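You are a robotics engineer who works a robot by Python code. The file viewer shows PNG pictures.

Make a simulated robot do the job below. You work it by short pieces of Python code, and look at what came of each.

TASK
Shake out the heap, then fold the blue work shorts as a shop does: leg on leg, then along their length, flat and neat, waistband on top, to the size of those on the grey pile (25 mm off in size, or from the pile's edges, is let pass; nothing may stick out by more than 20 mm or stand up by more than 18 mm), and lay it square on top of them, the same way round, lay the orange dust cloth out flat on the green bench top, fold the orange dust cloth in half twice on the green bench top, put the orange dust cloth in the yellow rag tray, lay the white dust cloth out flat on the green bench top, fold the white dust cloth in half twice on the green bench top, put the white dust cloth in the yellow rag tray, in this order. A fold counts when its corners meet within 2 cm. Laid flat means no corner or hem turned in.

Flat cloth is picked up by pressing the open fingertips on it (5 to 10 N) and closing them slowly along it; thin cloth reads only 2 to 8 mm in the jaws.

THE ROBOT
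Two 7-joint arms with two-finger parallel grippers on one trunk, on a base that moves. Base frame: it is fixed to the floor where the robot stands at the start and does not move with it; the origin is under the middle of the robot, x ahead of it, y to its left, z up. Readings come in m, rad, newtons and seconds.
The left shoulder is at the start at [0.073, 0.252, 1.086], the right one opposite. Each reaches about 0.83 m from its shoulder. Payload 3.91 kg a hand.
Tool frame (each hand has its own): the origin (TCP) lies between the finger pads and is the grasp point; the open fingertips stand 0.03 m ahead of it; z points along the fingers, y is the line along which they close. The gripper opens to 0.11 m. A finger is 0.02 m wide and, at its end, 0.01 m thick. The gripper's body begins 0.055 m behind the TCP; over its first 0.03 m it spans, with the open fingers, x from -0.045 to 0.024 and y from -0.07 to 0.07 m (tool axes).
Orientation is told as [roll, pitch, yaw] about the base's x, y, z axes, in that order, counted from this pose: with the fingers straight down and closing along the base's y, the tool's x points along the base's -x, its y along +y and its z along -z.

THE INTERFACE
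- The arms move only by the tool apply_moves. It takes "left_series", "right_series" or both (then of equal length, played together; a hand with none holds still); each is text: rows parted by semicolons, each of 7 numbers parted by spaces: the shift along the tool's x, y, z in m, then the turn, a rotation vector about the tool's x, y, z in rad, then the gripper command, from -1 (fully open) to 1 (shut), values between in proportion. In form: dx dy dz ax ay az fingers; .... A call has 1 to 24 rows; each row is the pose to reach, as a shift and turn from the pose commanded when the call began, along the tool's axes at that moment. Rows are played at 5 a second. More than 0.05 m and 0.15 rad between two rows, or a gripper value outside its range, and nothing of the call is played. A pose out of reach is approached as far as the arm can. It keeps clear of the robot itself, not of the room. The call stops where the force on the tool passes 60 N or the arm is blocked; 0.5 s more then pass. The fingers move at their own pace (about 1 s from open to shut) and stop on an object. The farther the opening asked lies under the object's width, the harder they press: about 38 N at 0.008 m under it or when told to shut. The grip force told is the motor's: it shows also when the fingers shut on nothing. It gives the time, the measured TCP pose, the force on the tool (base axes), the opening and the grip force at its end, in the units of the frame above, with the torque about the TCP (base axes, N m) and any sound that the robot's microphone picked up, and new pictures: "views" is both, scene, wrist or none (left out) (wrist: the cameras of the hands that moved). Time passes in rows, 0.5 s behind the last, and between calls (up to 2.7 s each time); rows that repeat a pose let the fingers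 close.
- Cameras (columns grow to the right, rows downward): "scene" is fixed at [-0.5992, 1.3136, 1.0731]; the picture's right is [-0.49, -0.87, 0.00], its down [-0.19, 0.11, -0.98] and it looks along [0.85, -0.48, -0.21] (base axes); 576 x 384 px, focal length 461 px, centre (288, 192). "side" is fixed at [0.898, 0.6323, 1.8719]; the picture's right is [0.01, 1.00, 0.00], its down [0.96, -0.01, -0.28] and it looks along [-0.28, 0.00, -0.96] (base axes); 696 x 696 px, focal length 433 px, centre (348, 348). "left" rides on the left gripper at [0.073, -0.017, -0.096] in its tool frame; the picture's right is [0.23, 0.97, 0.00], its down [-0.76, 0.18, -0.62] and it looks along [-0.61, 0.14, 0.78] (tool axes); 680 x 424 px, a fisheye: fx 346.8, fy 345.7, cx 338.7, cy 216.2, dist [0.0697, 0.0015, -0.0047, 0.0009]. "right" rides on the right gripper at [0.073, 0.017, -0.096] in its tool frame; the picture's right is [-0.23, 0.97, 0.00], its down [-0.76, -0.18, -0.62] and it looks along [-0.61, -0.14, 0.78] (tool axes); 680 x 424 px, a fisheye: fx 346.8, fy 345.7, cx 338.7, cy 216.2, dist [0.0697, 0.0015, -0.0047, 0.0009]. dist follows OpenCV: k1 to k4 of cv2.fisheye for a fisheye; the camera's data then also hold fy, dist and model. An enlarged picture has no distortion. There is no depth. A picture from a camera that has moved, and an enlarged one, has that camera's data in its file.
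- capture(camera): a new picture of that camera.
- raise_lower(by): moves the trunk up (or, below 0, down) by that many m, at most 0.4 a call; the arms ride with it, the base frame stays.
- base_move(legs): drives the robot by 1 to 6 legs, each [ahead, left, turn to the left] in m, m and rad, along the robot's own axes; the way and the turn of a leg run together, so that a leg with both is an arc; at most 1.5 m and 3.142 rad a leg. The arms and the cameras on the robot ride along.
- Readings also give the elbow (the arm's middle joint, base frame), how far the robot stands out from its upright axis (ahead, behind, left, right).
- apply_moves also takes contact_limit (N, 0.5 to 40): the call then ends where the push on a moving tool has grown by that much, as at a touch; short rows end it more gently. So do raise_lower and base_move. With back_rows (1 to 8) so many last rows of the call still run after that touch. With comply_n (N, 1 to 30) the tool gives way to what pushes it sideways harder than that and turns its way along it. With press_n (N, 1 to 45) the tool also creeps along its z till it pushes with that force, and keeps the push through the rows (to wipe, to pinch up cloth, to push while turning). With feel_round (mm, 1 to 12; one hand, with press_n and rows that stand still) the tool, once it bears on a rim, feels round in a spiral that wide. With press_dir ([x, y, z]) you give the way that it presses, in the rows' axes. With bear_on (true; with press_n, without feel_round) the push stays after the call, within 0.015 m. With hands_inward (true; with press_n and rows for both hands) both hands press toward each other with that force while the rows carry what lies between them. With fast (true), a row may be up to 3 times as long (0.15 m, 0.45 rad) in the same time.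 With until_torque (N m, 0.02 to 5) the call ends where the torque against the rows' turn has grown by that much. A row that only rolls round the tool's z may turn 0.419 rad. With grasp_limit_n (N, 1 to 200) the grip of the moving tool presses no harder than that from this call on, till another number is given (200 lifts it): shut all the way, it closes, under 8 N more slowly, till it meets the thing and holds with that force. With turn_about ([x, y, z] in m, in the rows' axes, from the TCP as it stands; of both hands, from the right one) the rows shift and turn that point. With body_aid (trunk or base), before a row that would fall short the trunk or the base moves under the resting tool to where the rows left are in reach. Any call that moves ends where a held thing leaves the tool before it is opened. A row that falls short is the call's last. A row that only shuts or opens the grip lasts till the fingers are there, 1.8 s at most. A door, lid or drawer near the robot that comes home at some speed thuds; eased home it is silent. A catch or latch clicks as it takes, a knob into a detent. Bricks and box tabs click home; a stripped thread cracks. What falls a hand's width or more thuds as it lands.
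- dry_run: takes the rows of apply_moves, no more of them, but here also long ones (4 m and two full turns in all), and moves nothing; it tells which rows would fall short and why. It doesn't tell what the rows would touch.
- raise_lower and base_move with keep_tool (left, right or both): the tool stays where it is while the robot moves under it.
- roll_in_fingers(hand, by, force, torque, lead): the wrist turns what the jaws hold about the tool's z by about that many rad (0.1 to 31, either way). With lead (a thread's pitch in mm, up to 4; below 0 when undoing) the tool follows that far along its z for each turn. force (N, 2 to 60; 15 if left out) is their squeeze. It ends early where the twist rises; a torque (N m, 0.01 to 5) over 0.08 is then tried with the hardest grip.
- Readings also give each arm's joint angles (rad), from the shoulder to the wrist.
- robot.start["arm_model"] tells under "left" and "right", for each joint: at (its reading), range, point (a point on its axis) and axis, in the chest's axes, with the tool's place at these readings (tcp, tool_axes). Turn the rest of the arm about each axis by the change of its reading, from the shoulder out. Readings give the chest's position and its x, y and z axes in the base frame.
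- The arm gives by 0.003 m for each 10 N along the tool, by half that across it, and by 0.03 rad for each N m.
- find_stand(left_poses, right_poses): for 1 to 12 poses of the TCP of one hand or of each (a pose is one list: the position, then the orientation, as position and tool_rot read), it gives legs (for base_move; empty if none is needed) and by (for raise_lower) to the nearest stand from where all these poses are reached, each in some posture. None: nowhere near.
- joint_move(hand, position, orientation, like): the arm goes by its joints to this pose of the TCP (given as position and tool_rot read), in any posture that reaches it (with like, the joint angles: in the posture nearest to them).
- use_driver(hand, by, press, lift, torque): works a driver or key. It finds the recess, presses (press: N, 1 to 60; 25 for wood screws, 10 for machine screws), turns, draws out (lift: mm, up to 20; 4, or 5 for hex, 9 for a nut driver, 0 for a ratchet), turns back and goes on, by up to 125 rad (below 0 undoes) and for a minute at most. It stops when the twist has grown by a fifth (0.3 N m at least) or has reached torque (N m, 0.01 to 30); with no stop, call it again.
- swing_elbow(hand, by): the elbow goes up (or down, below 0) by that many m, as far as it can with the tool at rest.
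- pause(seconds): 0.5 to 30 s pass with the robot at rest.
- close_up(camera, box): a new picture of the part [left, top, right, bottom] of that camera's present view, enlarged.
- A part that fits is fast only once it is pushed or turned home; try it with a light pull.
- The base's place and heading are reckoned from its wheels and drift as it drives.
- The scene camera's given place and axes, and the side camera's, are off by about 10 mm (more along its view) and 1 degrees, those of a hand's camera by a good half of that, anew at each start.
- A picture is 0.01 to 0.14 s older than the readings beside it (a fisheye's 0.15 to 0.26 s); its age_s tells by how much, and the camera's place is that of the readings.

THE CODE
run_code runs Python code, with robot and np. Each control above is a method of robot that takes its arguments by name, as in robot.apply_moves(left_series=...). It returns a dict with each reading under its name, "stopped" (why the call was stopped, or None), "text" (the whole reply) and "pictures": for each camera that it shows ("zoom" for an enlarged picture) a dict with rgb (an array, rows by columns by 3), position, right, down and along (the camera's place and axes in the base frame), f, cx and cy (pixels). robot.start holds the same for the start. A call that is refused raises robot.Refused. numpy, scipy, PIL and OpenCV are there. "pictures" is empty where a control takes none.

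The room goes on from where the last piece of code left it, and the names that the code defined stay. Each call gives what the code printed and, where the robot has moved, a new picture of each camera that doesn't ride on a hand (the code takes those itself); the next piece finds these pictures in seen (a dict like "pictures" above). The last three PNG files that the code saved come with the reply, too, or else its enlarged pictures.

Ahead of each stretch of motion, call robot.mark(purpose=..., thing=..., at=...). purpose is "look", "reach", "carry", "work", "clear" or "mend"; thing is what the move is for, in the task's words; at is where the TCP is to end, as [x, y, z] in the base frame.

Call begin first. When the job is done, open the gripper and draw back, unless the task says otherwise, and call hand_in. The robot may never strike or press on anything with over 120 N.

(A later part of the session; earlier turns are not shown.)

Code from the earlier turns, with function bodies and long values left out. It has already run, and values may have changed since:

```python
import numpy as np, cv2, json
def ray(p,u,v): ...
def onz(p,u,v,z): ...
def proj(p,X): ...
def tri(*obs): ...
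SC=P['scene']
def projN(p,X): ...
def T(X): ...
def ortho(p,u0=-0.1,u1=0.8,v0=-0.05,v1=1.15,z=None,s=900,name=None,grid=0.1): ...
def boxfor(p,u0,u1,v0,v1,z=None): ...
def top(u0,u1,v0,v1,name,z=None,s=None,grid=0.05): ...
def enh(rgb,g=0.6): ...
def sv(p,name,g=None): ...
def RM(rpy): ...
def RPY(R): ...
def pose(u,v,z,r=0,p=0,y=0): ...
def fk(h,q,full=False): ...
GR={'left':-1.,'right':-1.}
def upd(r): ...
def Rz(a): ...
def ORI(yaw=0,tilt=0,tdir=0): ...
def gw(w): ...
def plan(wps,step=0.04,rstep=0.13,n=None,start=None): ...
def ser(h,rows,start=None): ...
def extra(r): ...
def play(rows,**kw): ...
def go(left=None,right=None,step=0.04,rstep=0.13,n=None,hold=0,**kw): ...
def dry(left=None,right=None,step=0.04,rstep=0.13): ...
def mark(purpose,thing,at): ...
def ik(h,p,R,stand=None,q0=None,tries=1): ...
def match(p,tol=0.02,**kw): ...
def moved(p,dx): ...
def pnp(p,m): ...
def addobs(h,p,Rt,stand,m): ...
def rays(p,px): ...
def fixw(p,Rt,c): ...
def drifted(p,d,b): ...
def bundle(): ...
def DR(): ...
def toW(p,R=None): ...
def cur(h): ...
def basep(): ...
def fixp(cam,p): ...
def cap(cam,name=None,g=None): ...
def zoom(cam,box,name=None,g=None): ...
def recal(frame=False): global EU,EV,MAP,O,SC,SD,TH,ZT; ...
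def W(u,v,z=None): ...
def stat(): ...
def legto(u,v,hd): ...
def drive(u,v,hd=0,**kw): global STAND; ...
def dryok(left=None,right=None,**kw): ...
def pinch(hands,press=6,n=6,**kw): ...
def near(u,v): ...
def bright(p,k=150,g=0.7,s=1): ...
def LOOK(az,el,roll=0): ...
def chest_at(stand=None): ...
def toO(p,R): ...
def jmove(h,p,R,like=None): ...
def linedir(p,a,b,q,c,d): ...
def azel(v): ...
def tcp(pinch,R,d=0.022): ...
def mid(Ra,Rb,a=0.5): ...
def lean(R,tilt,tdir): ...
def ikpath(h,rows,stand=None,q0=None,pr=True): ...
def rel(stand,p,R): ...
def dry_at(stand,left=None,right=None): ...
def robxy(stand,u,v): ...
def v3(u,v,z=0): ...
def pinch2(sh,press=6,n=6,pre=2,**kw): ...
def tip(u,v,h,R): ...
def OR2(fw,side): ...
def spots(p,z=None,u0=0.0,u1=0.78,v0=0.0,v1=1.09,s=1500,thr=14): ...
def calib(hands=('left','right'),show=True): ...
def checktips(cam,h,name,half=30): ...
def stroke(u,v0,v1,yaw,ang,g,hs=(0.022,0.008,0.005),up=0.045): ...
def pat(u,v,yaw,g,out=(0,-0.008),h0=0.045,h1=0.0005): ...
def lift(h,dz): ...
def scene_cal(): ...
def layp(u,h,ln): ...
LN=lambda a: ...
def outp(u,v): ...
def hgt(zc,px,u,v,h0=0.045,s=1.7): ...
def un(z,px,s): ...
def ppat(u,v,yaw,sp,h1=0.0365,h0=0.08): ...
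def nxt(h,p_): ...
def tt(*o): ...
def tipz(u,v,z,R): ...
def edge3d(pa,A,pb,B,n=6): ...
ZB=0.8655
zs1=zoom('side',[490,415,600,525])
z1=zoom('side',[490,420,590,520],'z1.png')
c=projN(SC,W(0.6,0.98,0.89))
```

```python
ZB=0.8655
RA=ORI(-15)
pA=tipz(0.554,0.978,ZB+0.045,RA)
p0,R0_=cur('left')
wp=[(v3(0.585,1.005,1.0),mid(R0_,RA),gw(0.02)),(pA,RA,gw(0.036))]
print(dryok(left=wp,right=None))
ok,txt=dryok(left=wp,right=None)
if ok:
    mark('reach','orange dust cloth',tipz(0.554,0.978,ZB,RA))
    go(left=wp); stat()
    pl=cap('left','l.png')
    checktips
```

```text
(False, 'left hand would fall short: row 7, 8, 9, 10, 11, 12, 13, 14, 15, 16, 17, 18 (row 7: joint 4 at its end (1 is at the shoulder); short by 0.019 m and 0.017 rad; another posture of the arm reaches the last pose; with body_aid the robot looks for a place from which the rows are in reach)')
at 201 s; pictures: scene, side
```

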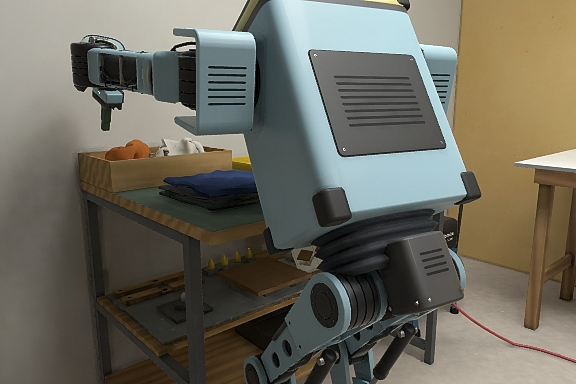

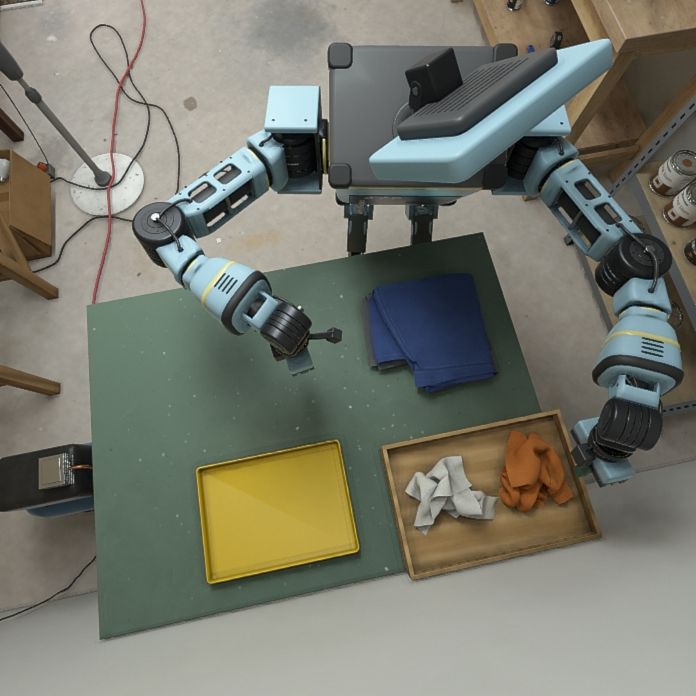

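```python
for yaw in (-15,-25,-35):
  for tl in (0,6,10,15):
    RA=lean(ORI(yaw),tl,yaw)
    pA=tipz(0.554,0.978,ZB+0.045,RA); pB=tipz(0.554,0.978,ZB-0.003,RA)
    Rm=lean(ORI((-90+yaw)/2),17,-10)
    wp=[(v3(0.575,1.005,0.99),Rm,gw(0.02)),(pA,RA,gw(0.036)),(pB,RA,gw(0.036))]
    ok,txt=dryok(left=wp,right=None)
    print(yaw,tl,ok,txt[:160])
```

```text
-15 0 False left hand would fall short: row 6, 7, 8, 9, 10, 11, 12, 13, 14, 15, 16 (row 6: joint 4 at its end (1 is at the shoulder); short by 0.007 m and 0.0 rad; another 
-15 6 False left hand would fall short: row 6, 7, 8, 9, 10, 11, 12, 13, 14, 15, 16 (row 6: joint 4 at its end (1 is at the shoulder); short by 0.007 m and 0.0 rad; another 
-15 10 False left hand would fall short: row 6, 7, 8, 9, 10, 11, 12, 13, 14, 15, 16 (row 6: joint 4 at its end (1 is at the shoulder); short by 0.012 m and 0.017 rad; anothe
-15 15 False left hand would fall short: row 6, 7, 8, 9, 10, 11, 12, 13, 14, 15, 16 (row 6: joint 4 at its end (1 is at the shoulder); short by 0.011 m and 0.017 rad; anothe
-25 0 False left hand would fall short: row 6, 7, 8, 9, 10, 11, 12, 13, 14, 15, 16 (row 6: joint 4 at its end (1 is at the shoulder); short by 0.008 m and 0.0 rad; another 
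-25 6 False left hand would fall short: row 6, 7, 8, 9, 10, 11, 12, 13, 14, 15, 16 (row 6: joint 4 at its end (1 is at the shoulder); short by 0.007 m and 0.0 rad; another 
-25 10 False left hand would fall short: row 6, 7, 8, 9, 10, 11, 12, 13, 14, 15, 16 (row 6: joint 4 at its end (1 is at the shoulder); short by 0.013 m and 0.017 rad; anothe
-25 15 False left hand would fall short: row 6, 7, 8, 9, 10, 11, 12, 13, 14, 15, 16 (row 6: joint 4 at its end (1 is at the shoulder); short by 0.011 m and 0.017 rad; anothe
-35 0 False left hand would fall short: row 6, 7, 8, 9, 10, 11, 12, 13, 14, 15, 16 (row 6: joint 4 at its end (1 is at the shoulder); short by 0.008 m and 0.0 rad; another 
-35 6 False left hand would fall short: row 6, 7, 8, 9, 10, 11, 12, 13, 14, 15, 16 (row 6: joint 4 at its end (1 is at the shoulder); short by 0.007 m and 0.0 rad; another 
-35 10 False left hand would fall short: row 6, 7, 8, 9, 10, 11, 12, 13, 14, 15, 16, 17 (row 6: joint 4 at its end (1 is at the shoulder); short by 0.007 m and 0.0 rad; anot
-35 15 False left hand would fall short: row 6, 7, 8, 9, 10, 11, 12, 13, 14, 15, 16 (row 6: joint 4 at its end (1 is at the shoulder); short by 0.012 m and 0.0 rad; another
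at 201 s; pictures: scene, side
```

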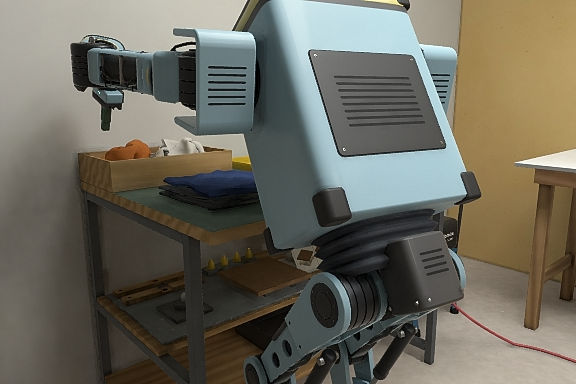

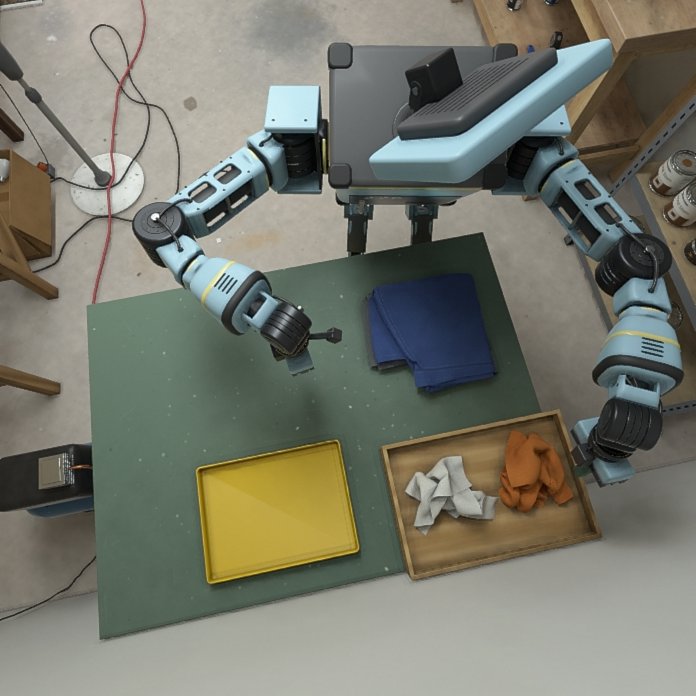

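```python
RA=ORI(-15)
pA=tipz(0.554,0.978,ZB+0.045,RA); pB=tipz(0.554,0.978,ZB-0.003,RA)
p0,R0_=cur('left')
wp=[(W(0.578,1.005,0.998),mid(R0_,RA,0.7),gw(0.025)),(pA,RA,gw(0.036))]
ok,txt=dryok(left=wp+[(pB,RA,gw(0.036))]); print(ok,txt[:300])
if ok:
    mark('reach','orange dust cloth',pB)
    go(left=wp); stat()
    pl=cap('left','l.png')
```

```text
True every row is in reach
>> left joints allow a turn about the tool's z of: [3.316, -2.443]
left T [0.5537 0.9768 0.9395] rpy [-0.  0. -2.] F [-0.2, -0.2, 0.6] w 0.0364 gf 0.2 q [ 2.17  0.46 -1.6   0.98  1.62 -1.61  0.46]
right T [0.2914 0.5365 0.9589] rpy [ -0.   0. -68.] F [-0.2, -0.5, 1.0] w 0.0498 gf 0.1 q [ 2.27  0.85 -1.62  1.86 -1.44  1.61 -0.92]
base [-0.1465  0.8745] -11.7 chest [-0.0933  0.8617  1.1038] t 203.5
at 204 s; pictures: scene, side, l.png
```

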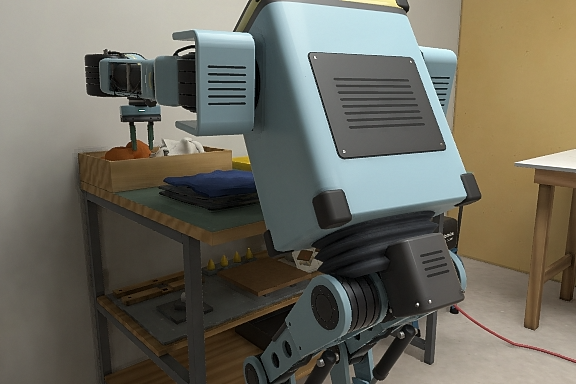

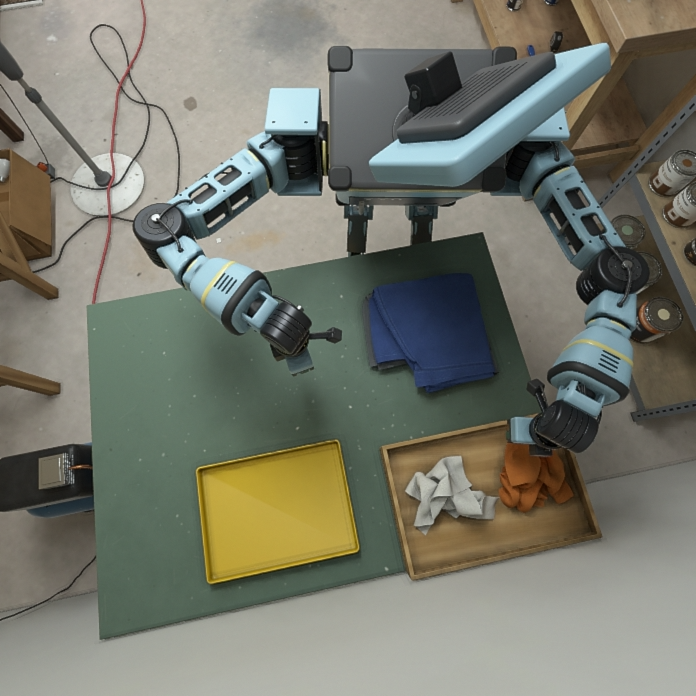

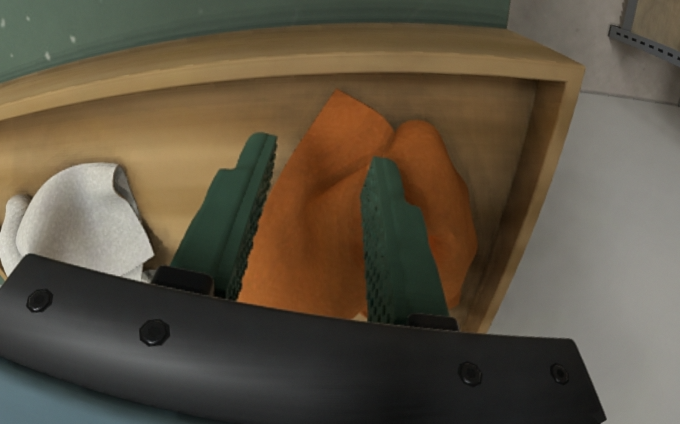

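```python
import cv2
def foot(pic,p,R,w,z,name,box=None):
    """draw finger footprints (TCP p, orientation R, opening w) dropped on height z"""
    im=pic['rgb'].copy()
    for s in (-1,1):
        P=[p+R@np.array([x,s*y,0.03]) for x,y in((-.01,w/2),(.01,w/2),(.01,w/2+.01),(-.01,w/2+.01))]
        P=[np.r_[a[:2],z] for a in P]
        cv2.polylines(im,[np.round(projN(pic,np.array(P))).astype(np.int32)],True,(255,0,255),1)
    from PIL import Image; Image.fromarray(im).save(name)
zl=zoom('left',[220,40,460,200])
p,R=cur('left'); foot(zl,p,R,0.036,ZB+0.002,'f.png')
for px in [(337,89),(395,130),(300,143)]: print(T(onz(pl,*px,ZB+0.003)))
```

```text
[0.5355 0.9828 0.8685]
[0.5579 1.0118 0.8685]
[0.5643 0.9624 0.8685]
at 204 s; pictures: f.png
```

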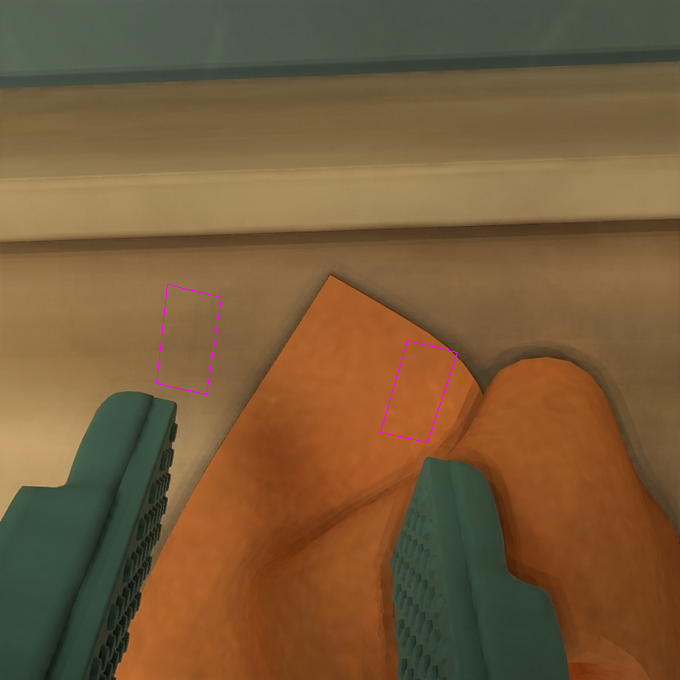

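```python
p,R=cur('left')
go(left=[(tipz(0.5545,0.9765,ZB+0.007,RA),RA,gw(0.036))],step=0.02)
r=pinch2({'left':0.016*RA[:,1]},press=6)
stat(); pl=cap('left','l.png'); zl=zoom('left',[220,60,460,220],'z.png')
```

```text
>> left joints allow a turn about the tool's z of: [3.316, -2.443]
>> left joints allow a turn about the tool's z of: [3.316, -2.443]
left T [0.5593 0.993  0.8978] rpy [-0. -0. -2.] F [-0.4, -1.2, 6.4] w 0.0 gf 26.9 q [ 2.1   0.49 -1.59  0.98  1.58 -1.55  0.44]
right T [0.2911 0.5362 0.9587] rpy [ -0.   0. -68.] F [-0.4, 0.3, 0.0] w 0.0498 gf 0.0 q [ 2.27  0.85 -1.62  1.86 -1.44  1.61 -0.92]
base [-0.1465  0.8744] -11.7 chest [-0.0938  0.8615  1.1042] t 207.2
at 207 s; pictures: scene, side, l.png, z.png
```

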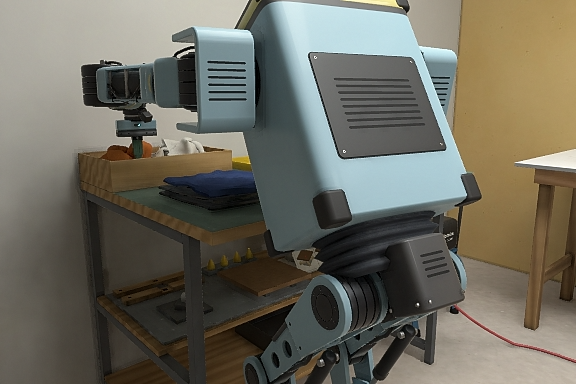

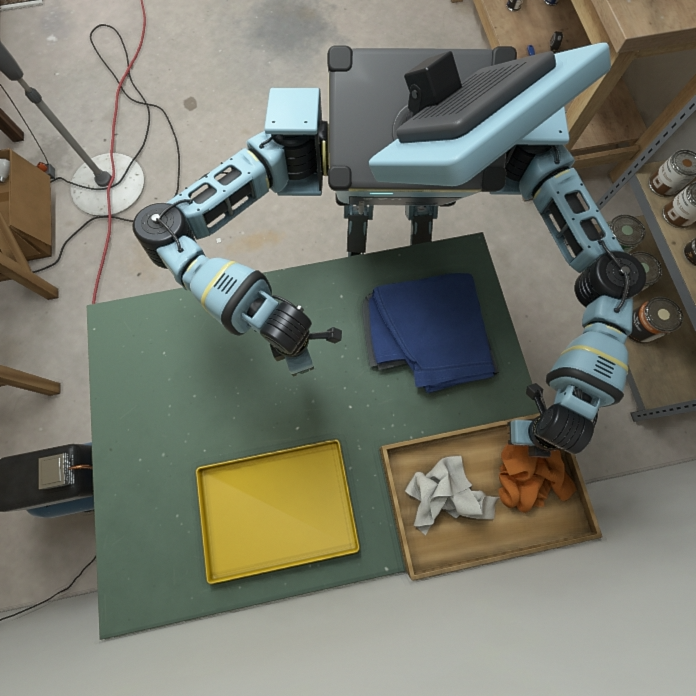

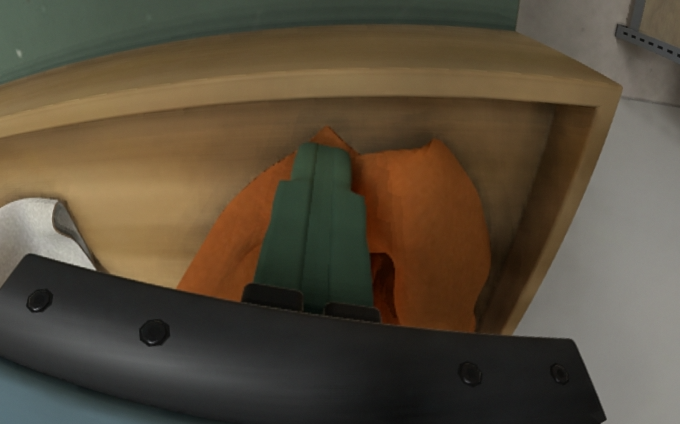

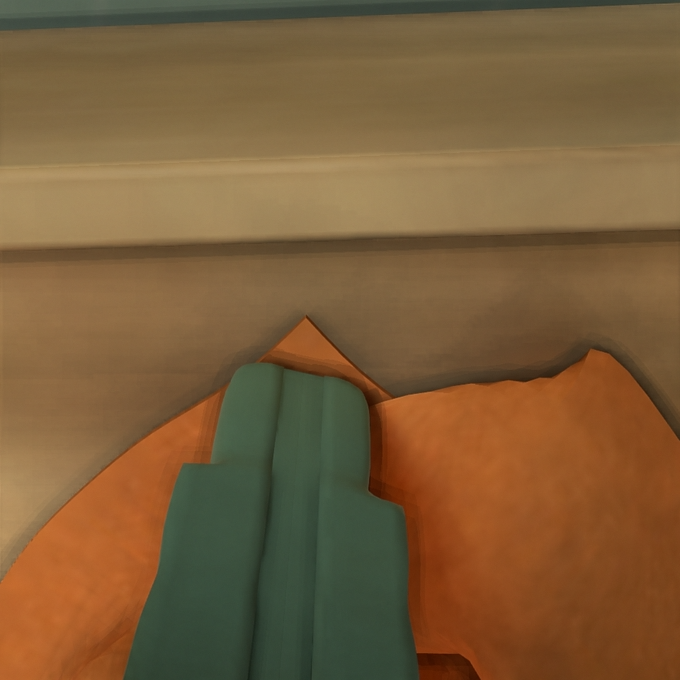

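```python
mark('mend','orange dust cloth',tipz(0.559,0.99,ZB+0.035,RA))
go(left=[(tipz(0.559,0.992,ZB+0.02,RA),RA,1.0),(tipz(0.558,0.985,ZB+0.04,RA),RA,gw(0.026))],step=0.015)
stat(); pl=cap('left','l.png'); zl=zoom('left',[200,40,480,220])
p,R=cur('left'); foot(zl,p,R,0.026,ZB+0.002,'f.png')
```

```text
>> left joints allow a turn about the tool's z of: [3.316, -2.443]
left T [0.5581 0.9862 0.9315] rpy [ 0.  0. -2.] F [0.2, 0.5, -0.2] w 0.0262 gf 0.1 q [ 2.14  0.46 -1.56  0.96  1.59 -1.62  0.44]
right T [0.2917 0.5364 0.9586] rpy [ -0.   0. -68.] F [0.3, 0.2, -0.6] w 0.0498 gf 0.1 q [ 2.27  0.85 -1.62  1.86 -1.44  1.61 -0.92]
base [-0.1465  0.8744] -11.7 chest [-0.0932  0.8616  1.1041] t 209.1
at 209 s; pictures: scene, side, l.png, f.png
```

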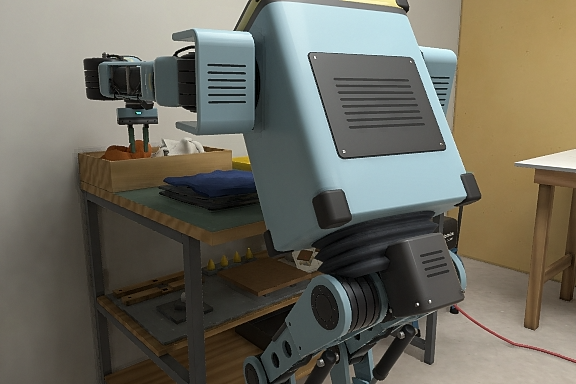

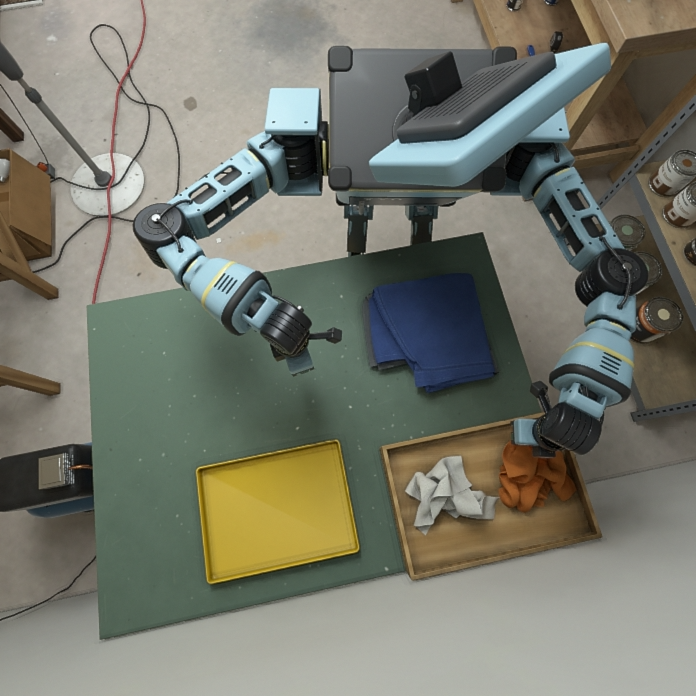

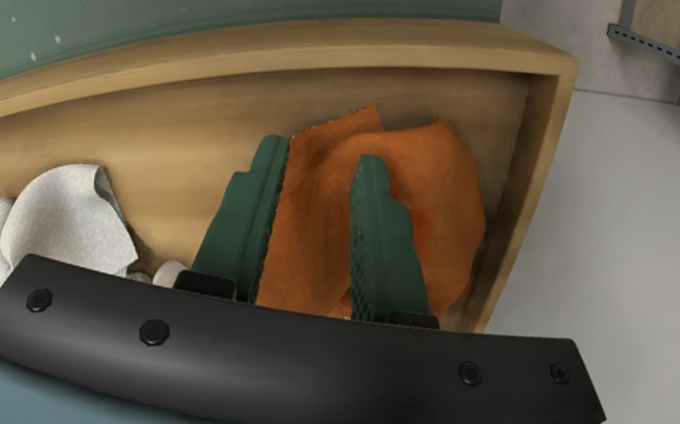

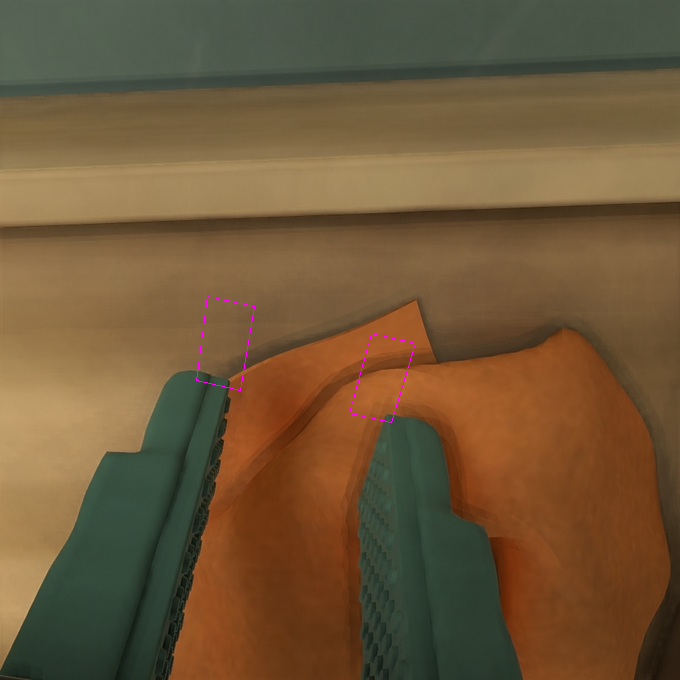

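```python
zs=top(0.5,0.76,0.88,1.12,'box.png',0.868)
zl2=zoom('left',[260,70,460,200],'z.png')
for px in [(374,104),(340,118),(310,128),(292,136),(383,129),(440,118)]: print(px,T(onz(pl,*px,ZB+0.003)))
zr=cap('right','r.png')
```

```text
(374, 104) [0.5443 1.0106 0.8685]
(340, 118) [0.5511 0.9945 0.8685]
(310, 128) [0.5559 0.9797 0.8685]
(292, 136) [0.5598 0.9704 0.8685]
(383, 129) [0.5574 1.0153 0.8685]
(440, 118) [0.5515 1.0431 0.8685]
at 209 s; pictures: box.png, z.png, r.png
```

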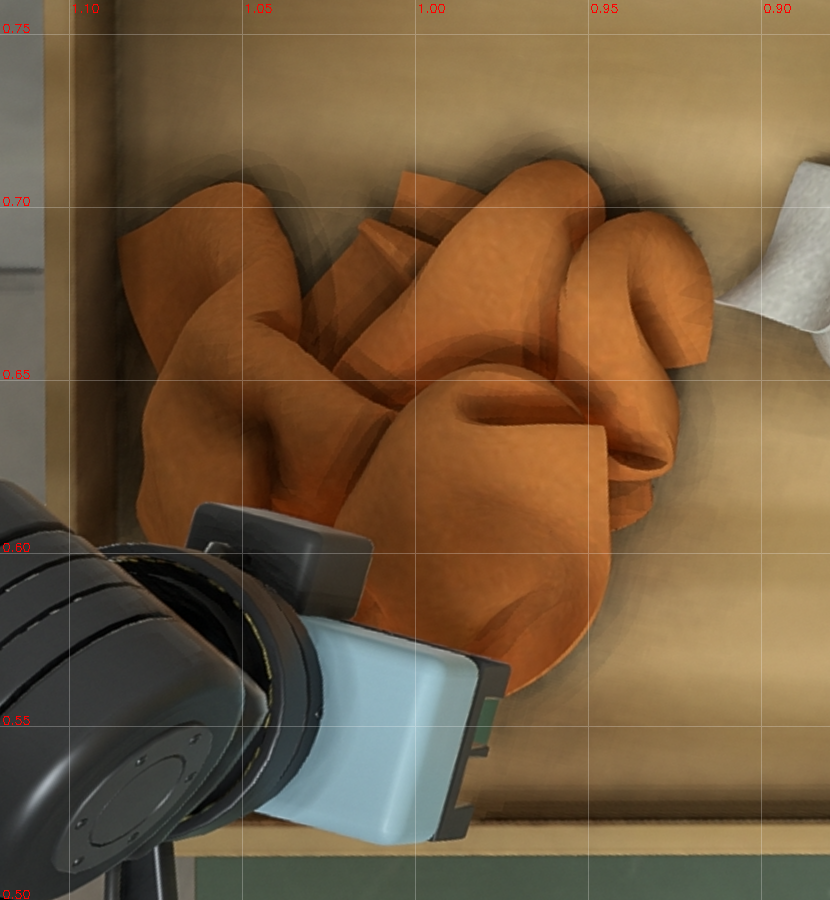

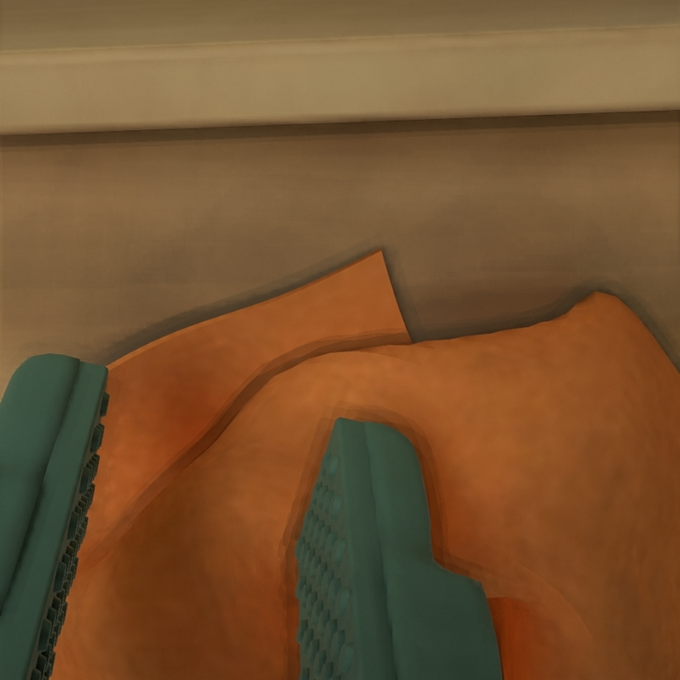

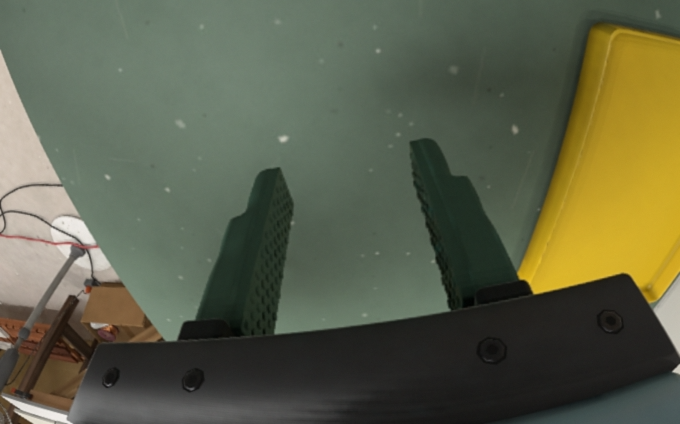

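```python
RA2=lean(ORI(20),8,20)
wp=[(tipz(0.5555,0.986,ZB+0.022,RA2),RA2,gw(0.028)),(tipz(0.5575,0.9865,ZB+0.009,RA2),RA2,gw(0.028))]
ok,txt=dryok(left=wp); print(ok,txt[:200])
if ok:
    mark('reach','orange dust cloth',tipz(0.5575,0.9865,ZB,RA2))
    go(left=wp,step=0.02)
    za=zoom('left',[220,60,460,220],'za.png')
    r=pinch2({'left':np.zeros(3)},press=7,n=7,pre=3)
    stat(); pl=cap('left','l.png'); zl=zoom('left',[220,60,460,220],'z.png')
```

```text
True every row is in reach
>> left joints allow a turn about the tool's z of: [4.189, -1.745]
>> left joints allow a turn about the tool's z of: [4.189, -1.745]
left T [0.5547 0.9834 0.8963] rpy [-0. -8. 33.] F [1.1, -1.1, 7.3] w 0.0001 gf 1.4 q [ 2.1   0.53 -1.6   1.16  1.45 -1.49  1.19]
right T [0.2911 0.5362 0.9588] rpy [ -0.   0. -68.] F [0.4, 0.7, -0.5] w 0.0498 gf 0.1 q [ 2.27  0.85 -1.62  1.86 -1.44  1.61 -0.92]
base [-0.1465  0.8744] -11.7 chest [-0.0937  0.8614  1.1036] t 218.6
at 219 s; pictures: scene, side, za.png, l.png, z.png
```

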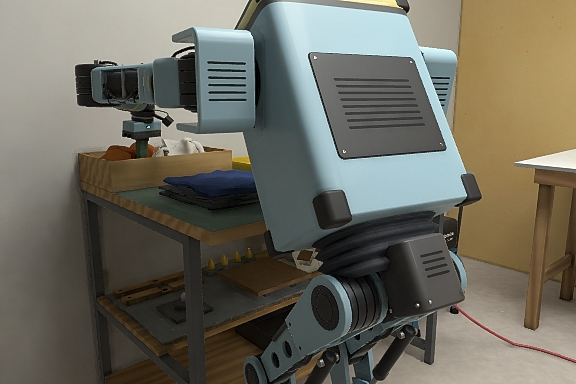

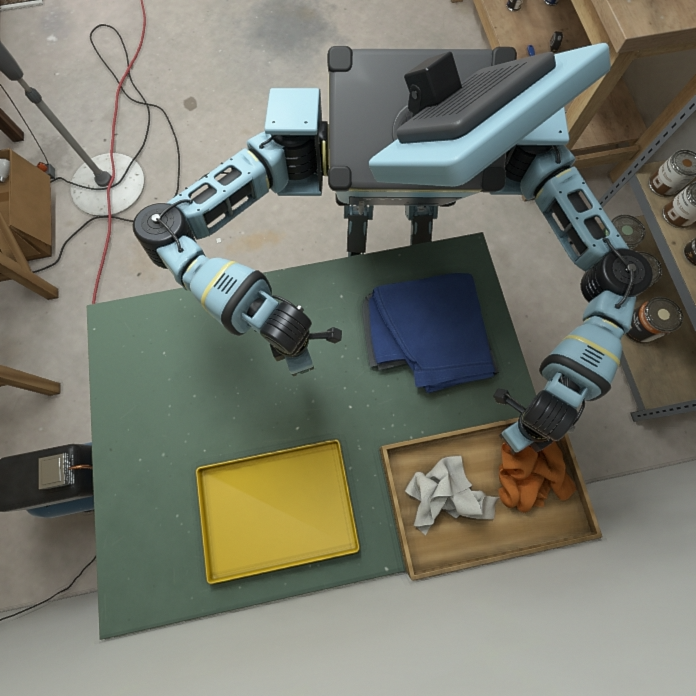

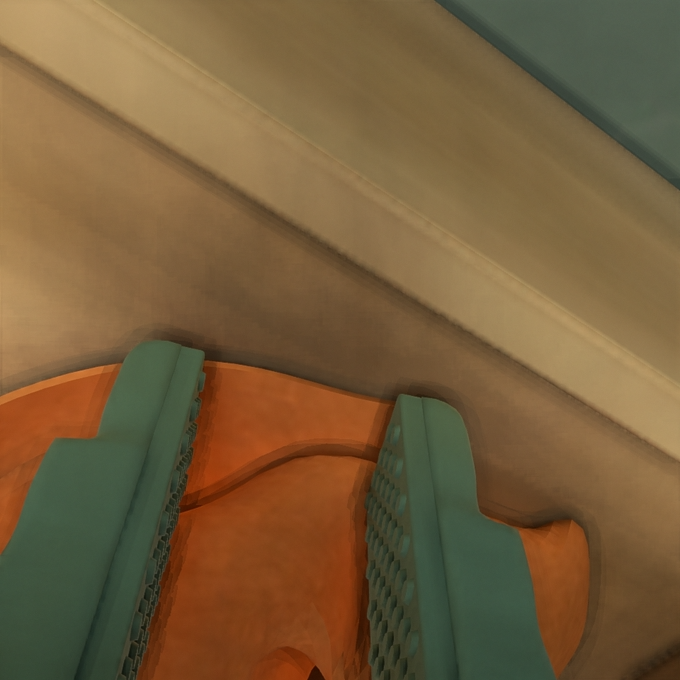

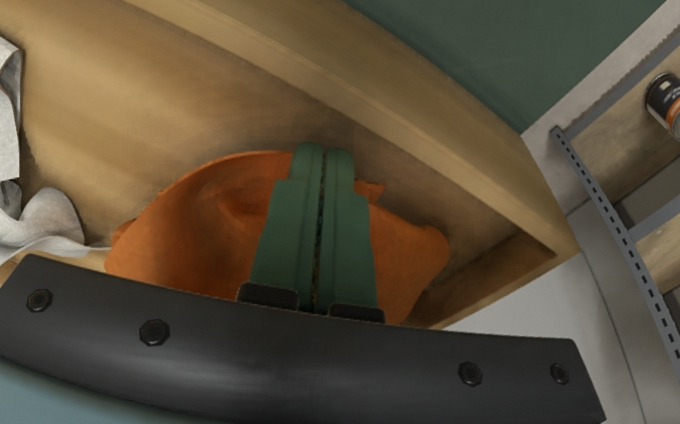

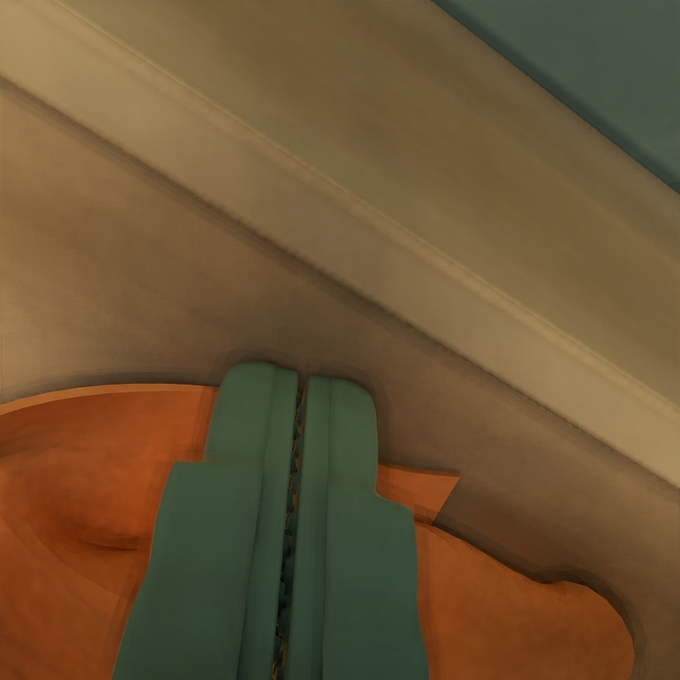

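```python
print(r['text'])
zl=zoom('left',[270,110,400,240],'z.png')
zs=top(0.5,0.76,0.88,1.12,'box.png',0.868)
```

```text
t: 218.6
left_position: [0.7994, 1.016, 0.8963]
left_tool_rot: [-0.003, -0.142, 0.58]
left_contact_force: [1.1, -1.1, 7.3]
left_mean force: [0.43, -0.97, 6.32]
left_ft_torque: [-0.03, 0.0, 0.01]
left_gripper_width: 0.0001
left_grasp_force: 1.4
left_joint angles: [2.098, 0.531, -1.597, 1.161, 1.45, -1.489, 1.192]
left_elbow: [0.5067, 1.1534, 1.0928]
right_position: [0.645, 0.5204, 0.9588]
right_tool_rot: [-0.005, 0.001, -1.185]
right_contact_force: [0.4, 0.7, -0.5]
right_mean force: [-0.12, -0.02, 0.09]
right_ft_torque: [0.0, 0.02, 0.0]
right_gripper_width: 0.0498
right_grasp_force: 0.1
right_joint angles: [2.271, 0.853, -1.625, 1.862, -1.436, 1.613, -0.923]
right_elbow: [0.4631, 0.272, 1.134]
left joints allow a turn about the tool's z of: [4.189, -1.745]
trunk travel left (down, up): [-0.359, 0.155]
robot x, y, heading: [0.1417, 0.7497, 0.027]
stands out: [0.706, 0.305, 0.462, 0.551]
chest position: [0.1961, 0.7491, 1.1036]
chest axes: [[0.8637, 0.0216, -0.5036], [-0.0248, 0.9997, 0.0003], [0.5035, 0.0122, 0.8639]]
at 219 s; pictures: z.png, box.png
```

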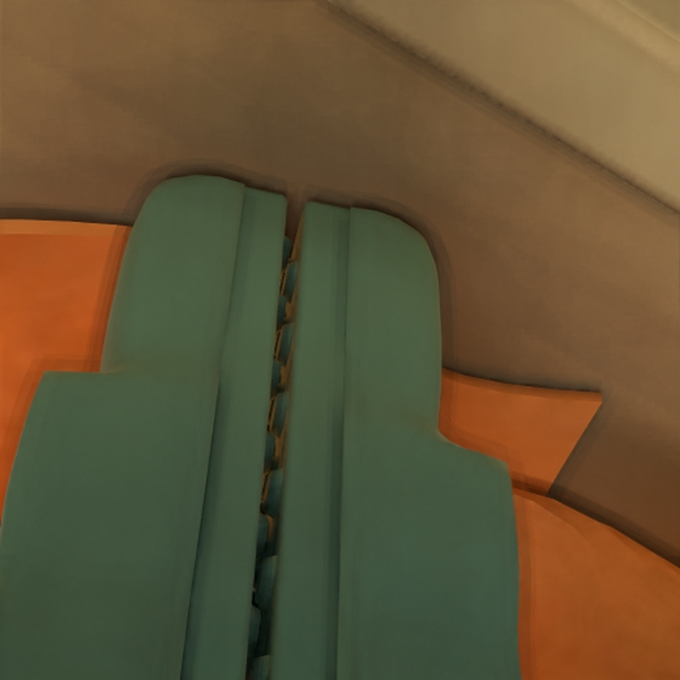

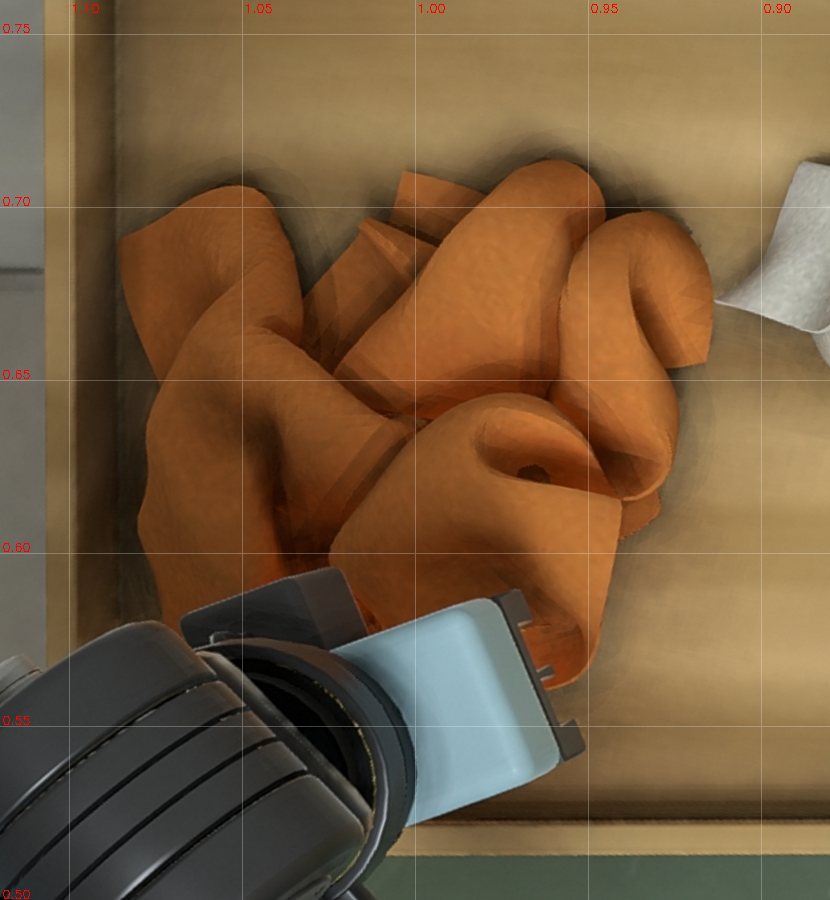

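```python
RA3=ORI(20)
wp=[(tipz(0.5575,0.985,ZB+0.016,RA3),RA3,gw(0.016)),(tipz(0.559,0.9855,ZB+0.018,RA3),RA3,gw(0.034)),(tipz(0.565,0.9875,ZB+0.009,RA3),RA3,gw(0.034))]
ok,txt=dryok(left=wp); print(ok,txt[:200])
if ok:
    mark('mend','orange dust cloth',tipz(0.565,0.9875,ZB,RA3))
    go(left=wp,step=0.012,hold=1)
    za=zoom('left',[220,60,460,220],'za.png'); stat()
```

```text
True every row is in reach
>> left joints allow a turn about the tool's z of: [4.014, -1.92]
left T [0.5642 0.9889 0.9021] rpy [ 0. -0. 33.] F [-0.8, 0.2, -0.2] w 0.0341 gf 0.1 q [ 2.09  0.46 -1.56  0.93  1.55 -1.58  1.03]
right T [0.2919 0.5364 0.9587] rpy [ -0.  -0. -68.] F [0.6, 0.0, 0.0] w 0.0498 gf 0.2 q [ 2.27  0.85 -1.62  1.86 -1.44  1.61 -0.92]
base [-0.1465  0.8745] -11.7 chest [-0.0928  0.8616  1.1036] t 219.9
at 220 s; pictures: scene, side, za.png
```

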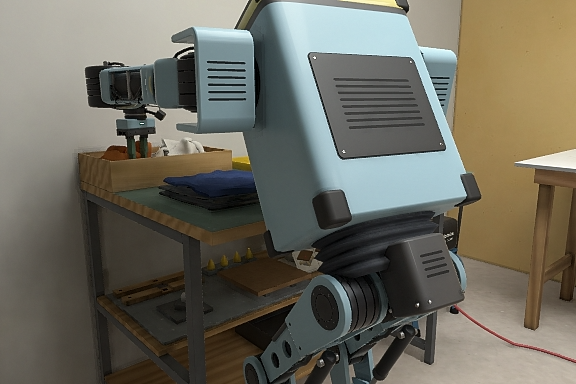

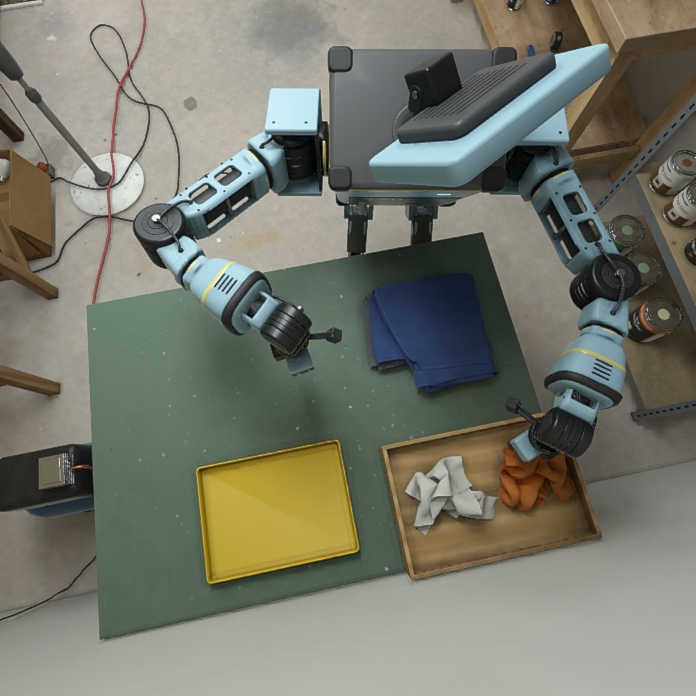

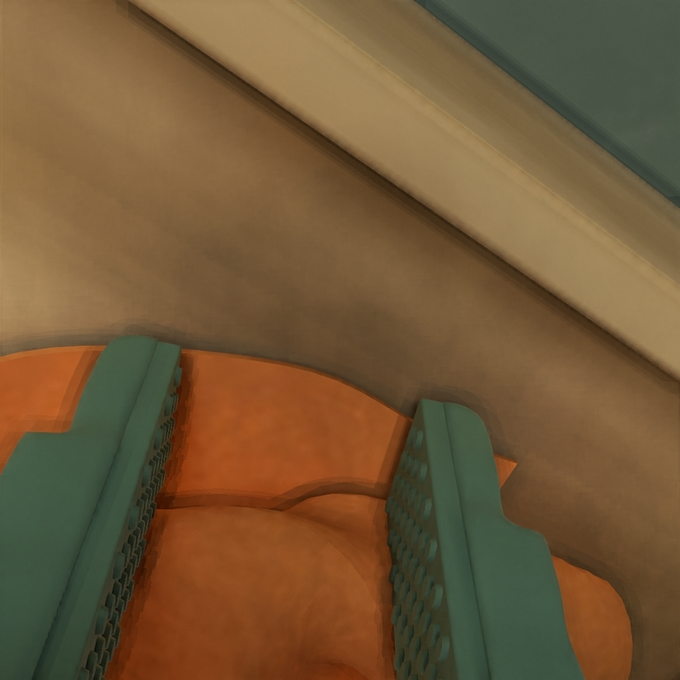

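```python
p,R=cur('left'); g0=GR['left']
q=tipz(0.5678,0.9895,ZB+0.005,RA3)
rows={'left':[(q,RA3,g0)]*4+[(q,RA3,g0+(1-g0)*a) for a in np.linspace(0,1,8)[1:]]+[(q,RA3,1.)]*3}
r=play(rows,press_n=7)
stat(); zl=zoom('left',[220,60,460,220],'z.png')
```

```text
>> left joints allow a turn about the tool's z of: [4.014, -1.92]
left T [0.5683 0.9899 0.8968] rpy [ 0. -0. 33.] F [-0.5, 0.4, 6.3] w 0.0022 gf 37.4 q [ 2.08  0.44 -1.55  0.89  1.54 -1.57  1.  ]
right T [0.2924 0.5365 0.9585] rpy [ -0.   0. -68.] F [0.0, -0.5, 0.4] w 0.0498 gf 0.1 q [ 2.27  0.85 -1.62  1.86 -1.44  1.61 -0.92]
base [-0.1465  0.8744] -11.7 chest [-0.093   0.862   1.1044] t 223.7
at 224 s; pictures: scene, side, z.png
```

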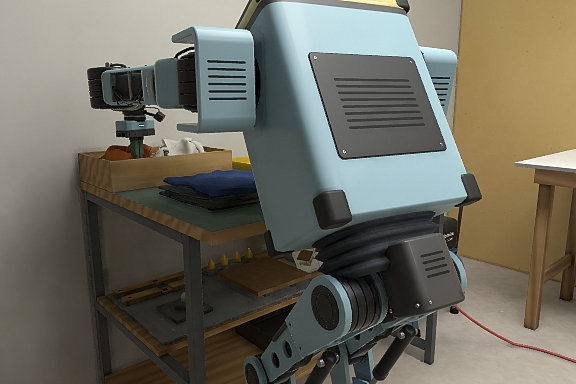

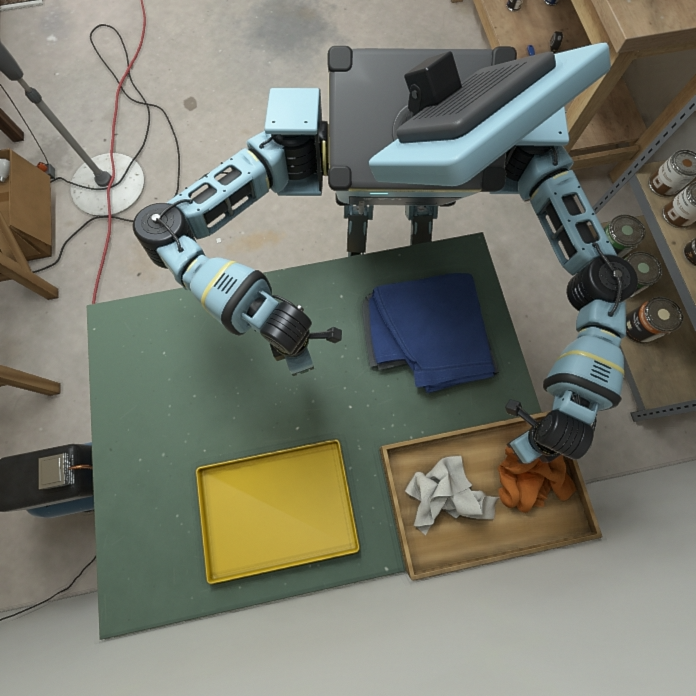

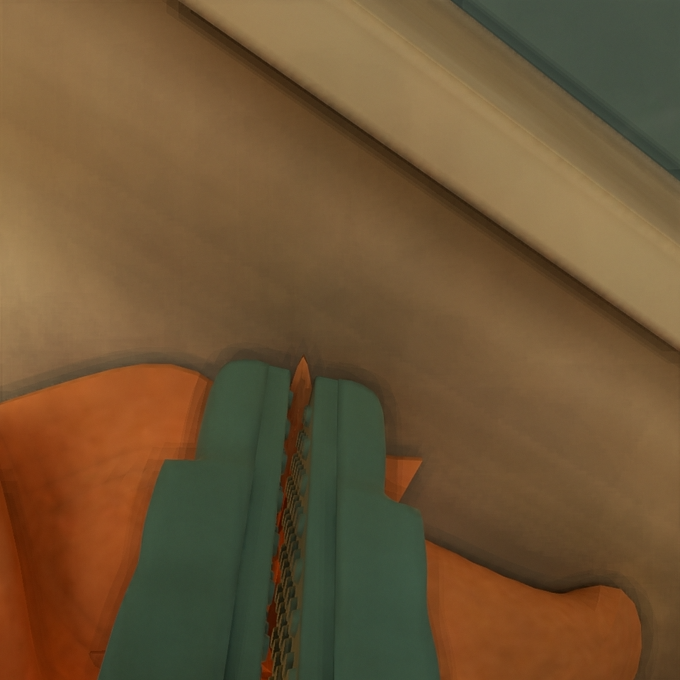

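```python
RH=lean(ORI(-90),55,0)
wp=[(W(0.568,0.99,0.95),ORI(12),1.),(W(0.57,0.995,1.10),lean(ORI(-30),22,0),1.),(W(0.55,0.99,1.27),lean(ORI(-70),45,0),1.),(W(0.50,0.97,1.40),RH,1.)]
ok,txt=dryok(left=wp); print(ok,txt[:300])
if ok:
    mark('carry','orange dust cloth',wp[-1][0])
    go(left=wp); stat(); pl=cap('left','l.png')
```

```text
True every row is in reach
>> left joints allow a turn about the tool's z of: [2.269, -4.014]
left T [0.5031 0.9725 1.3945] rpy [ 55.  -0. -77.] F [0.6, -0.3, -0.5] w 0.0019 gf 38.0 q [ 2.82  0.45 -1.41  1.16  1.23 -1.65 -0.76]
right T [0.2924 0.5366 0.9583] rpy [ -0.   0. -68.] F [-0.1, 0.7, 0.2] w 0.0498 gf 0.1 q [ 2.26  0.85 -1.63  1.86 -1.44  1.61 -0.92]
base [-0.1465  0.8744] -11.7 chest [-0.0935  0.8622  1.106 ] t 227.8
at 228 s; pictures: scene, side, l.png
```

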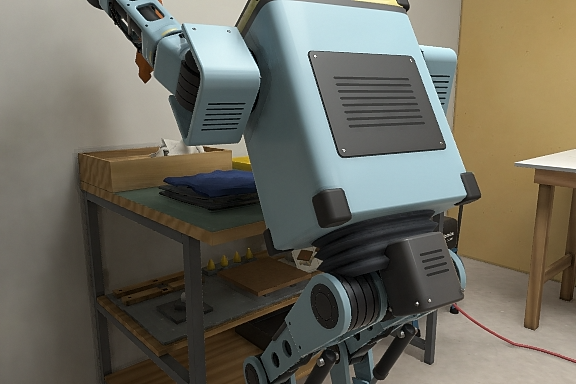

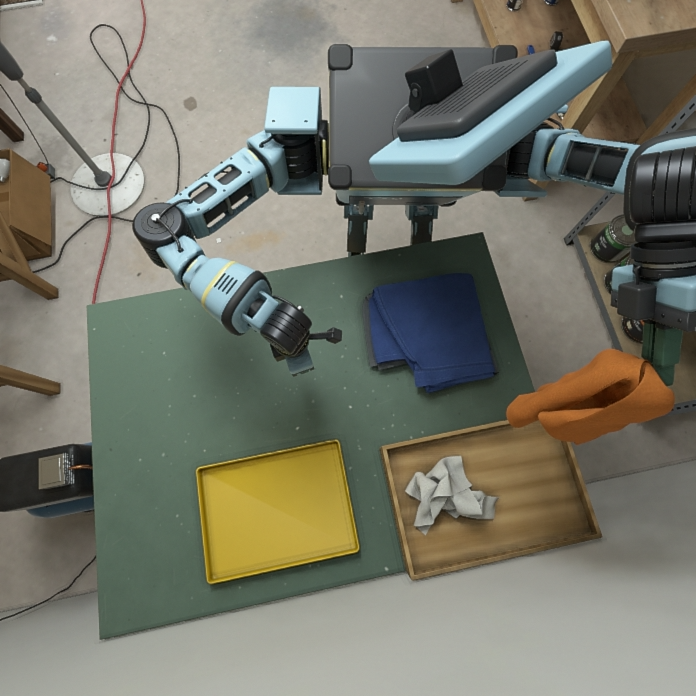

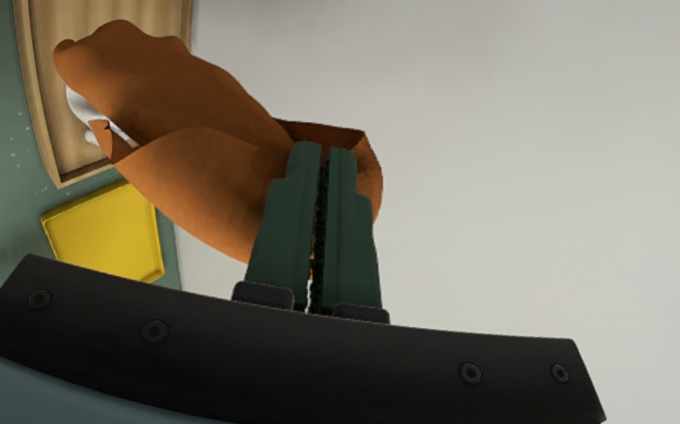

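```python
z1=zoom('side',[496,300,696,500],'z1.png')
z2=zoom('scene',[60,0,240,120],'z2.png')
z3=zoom('left',[30,0,410,300],'z3.png')
```

```text
at 232 s; pictures: z1.png, z2.png, z3.png
```

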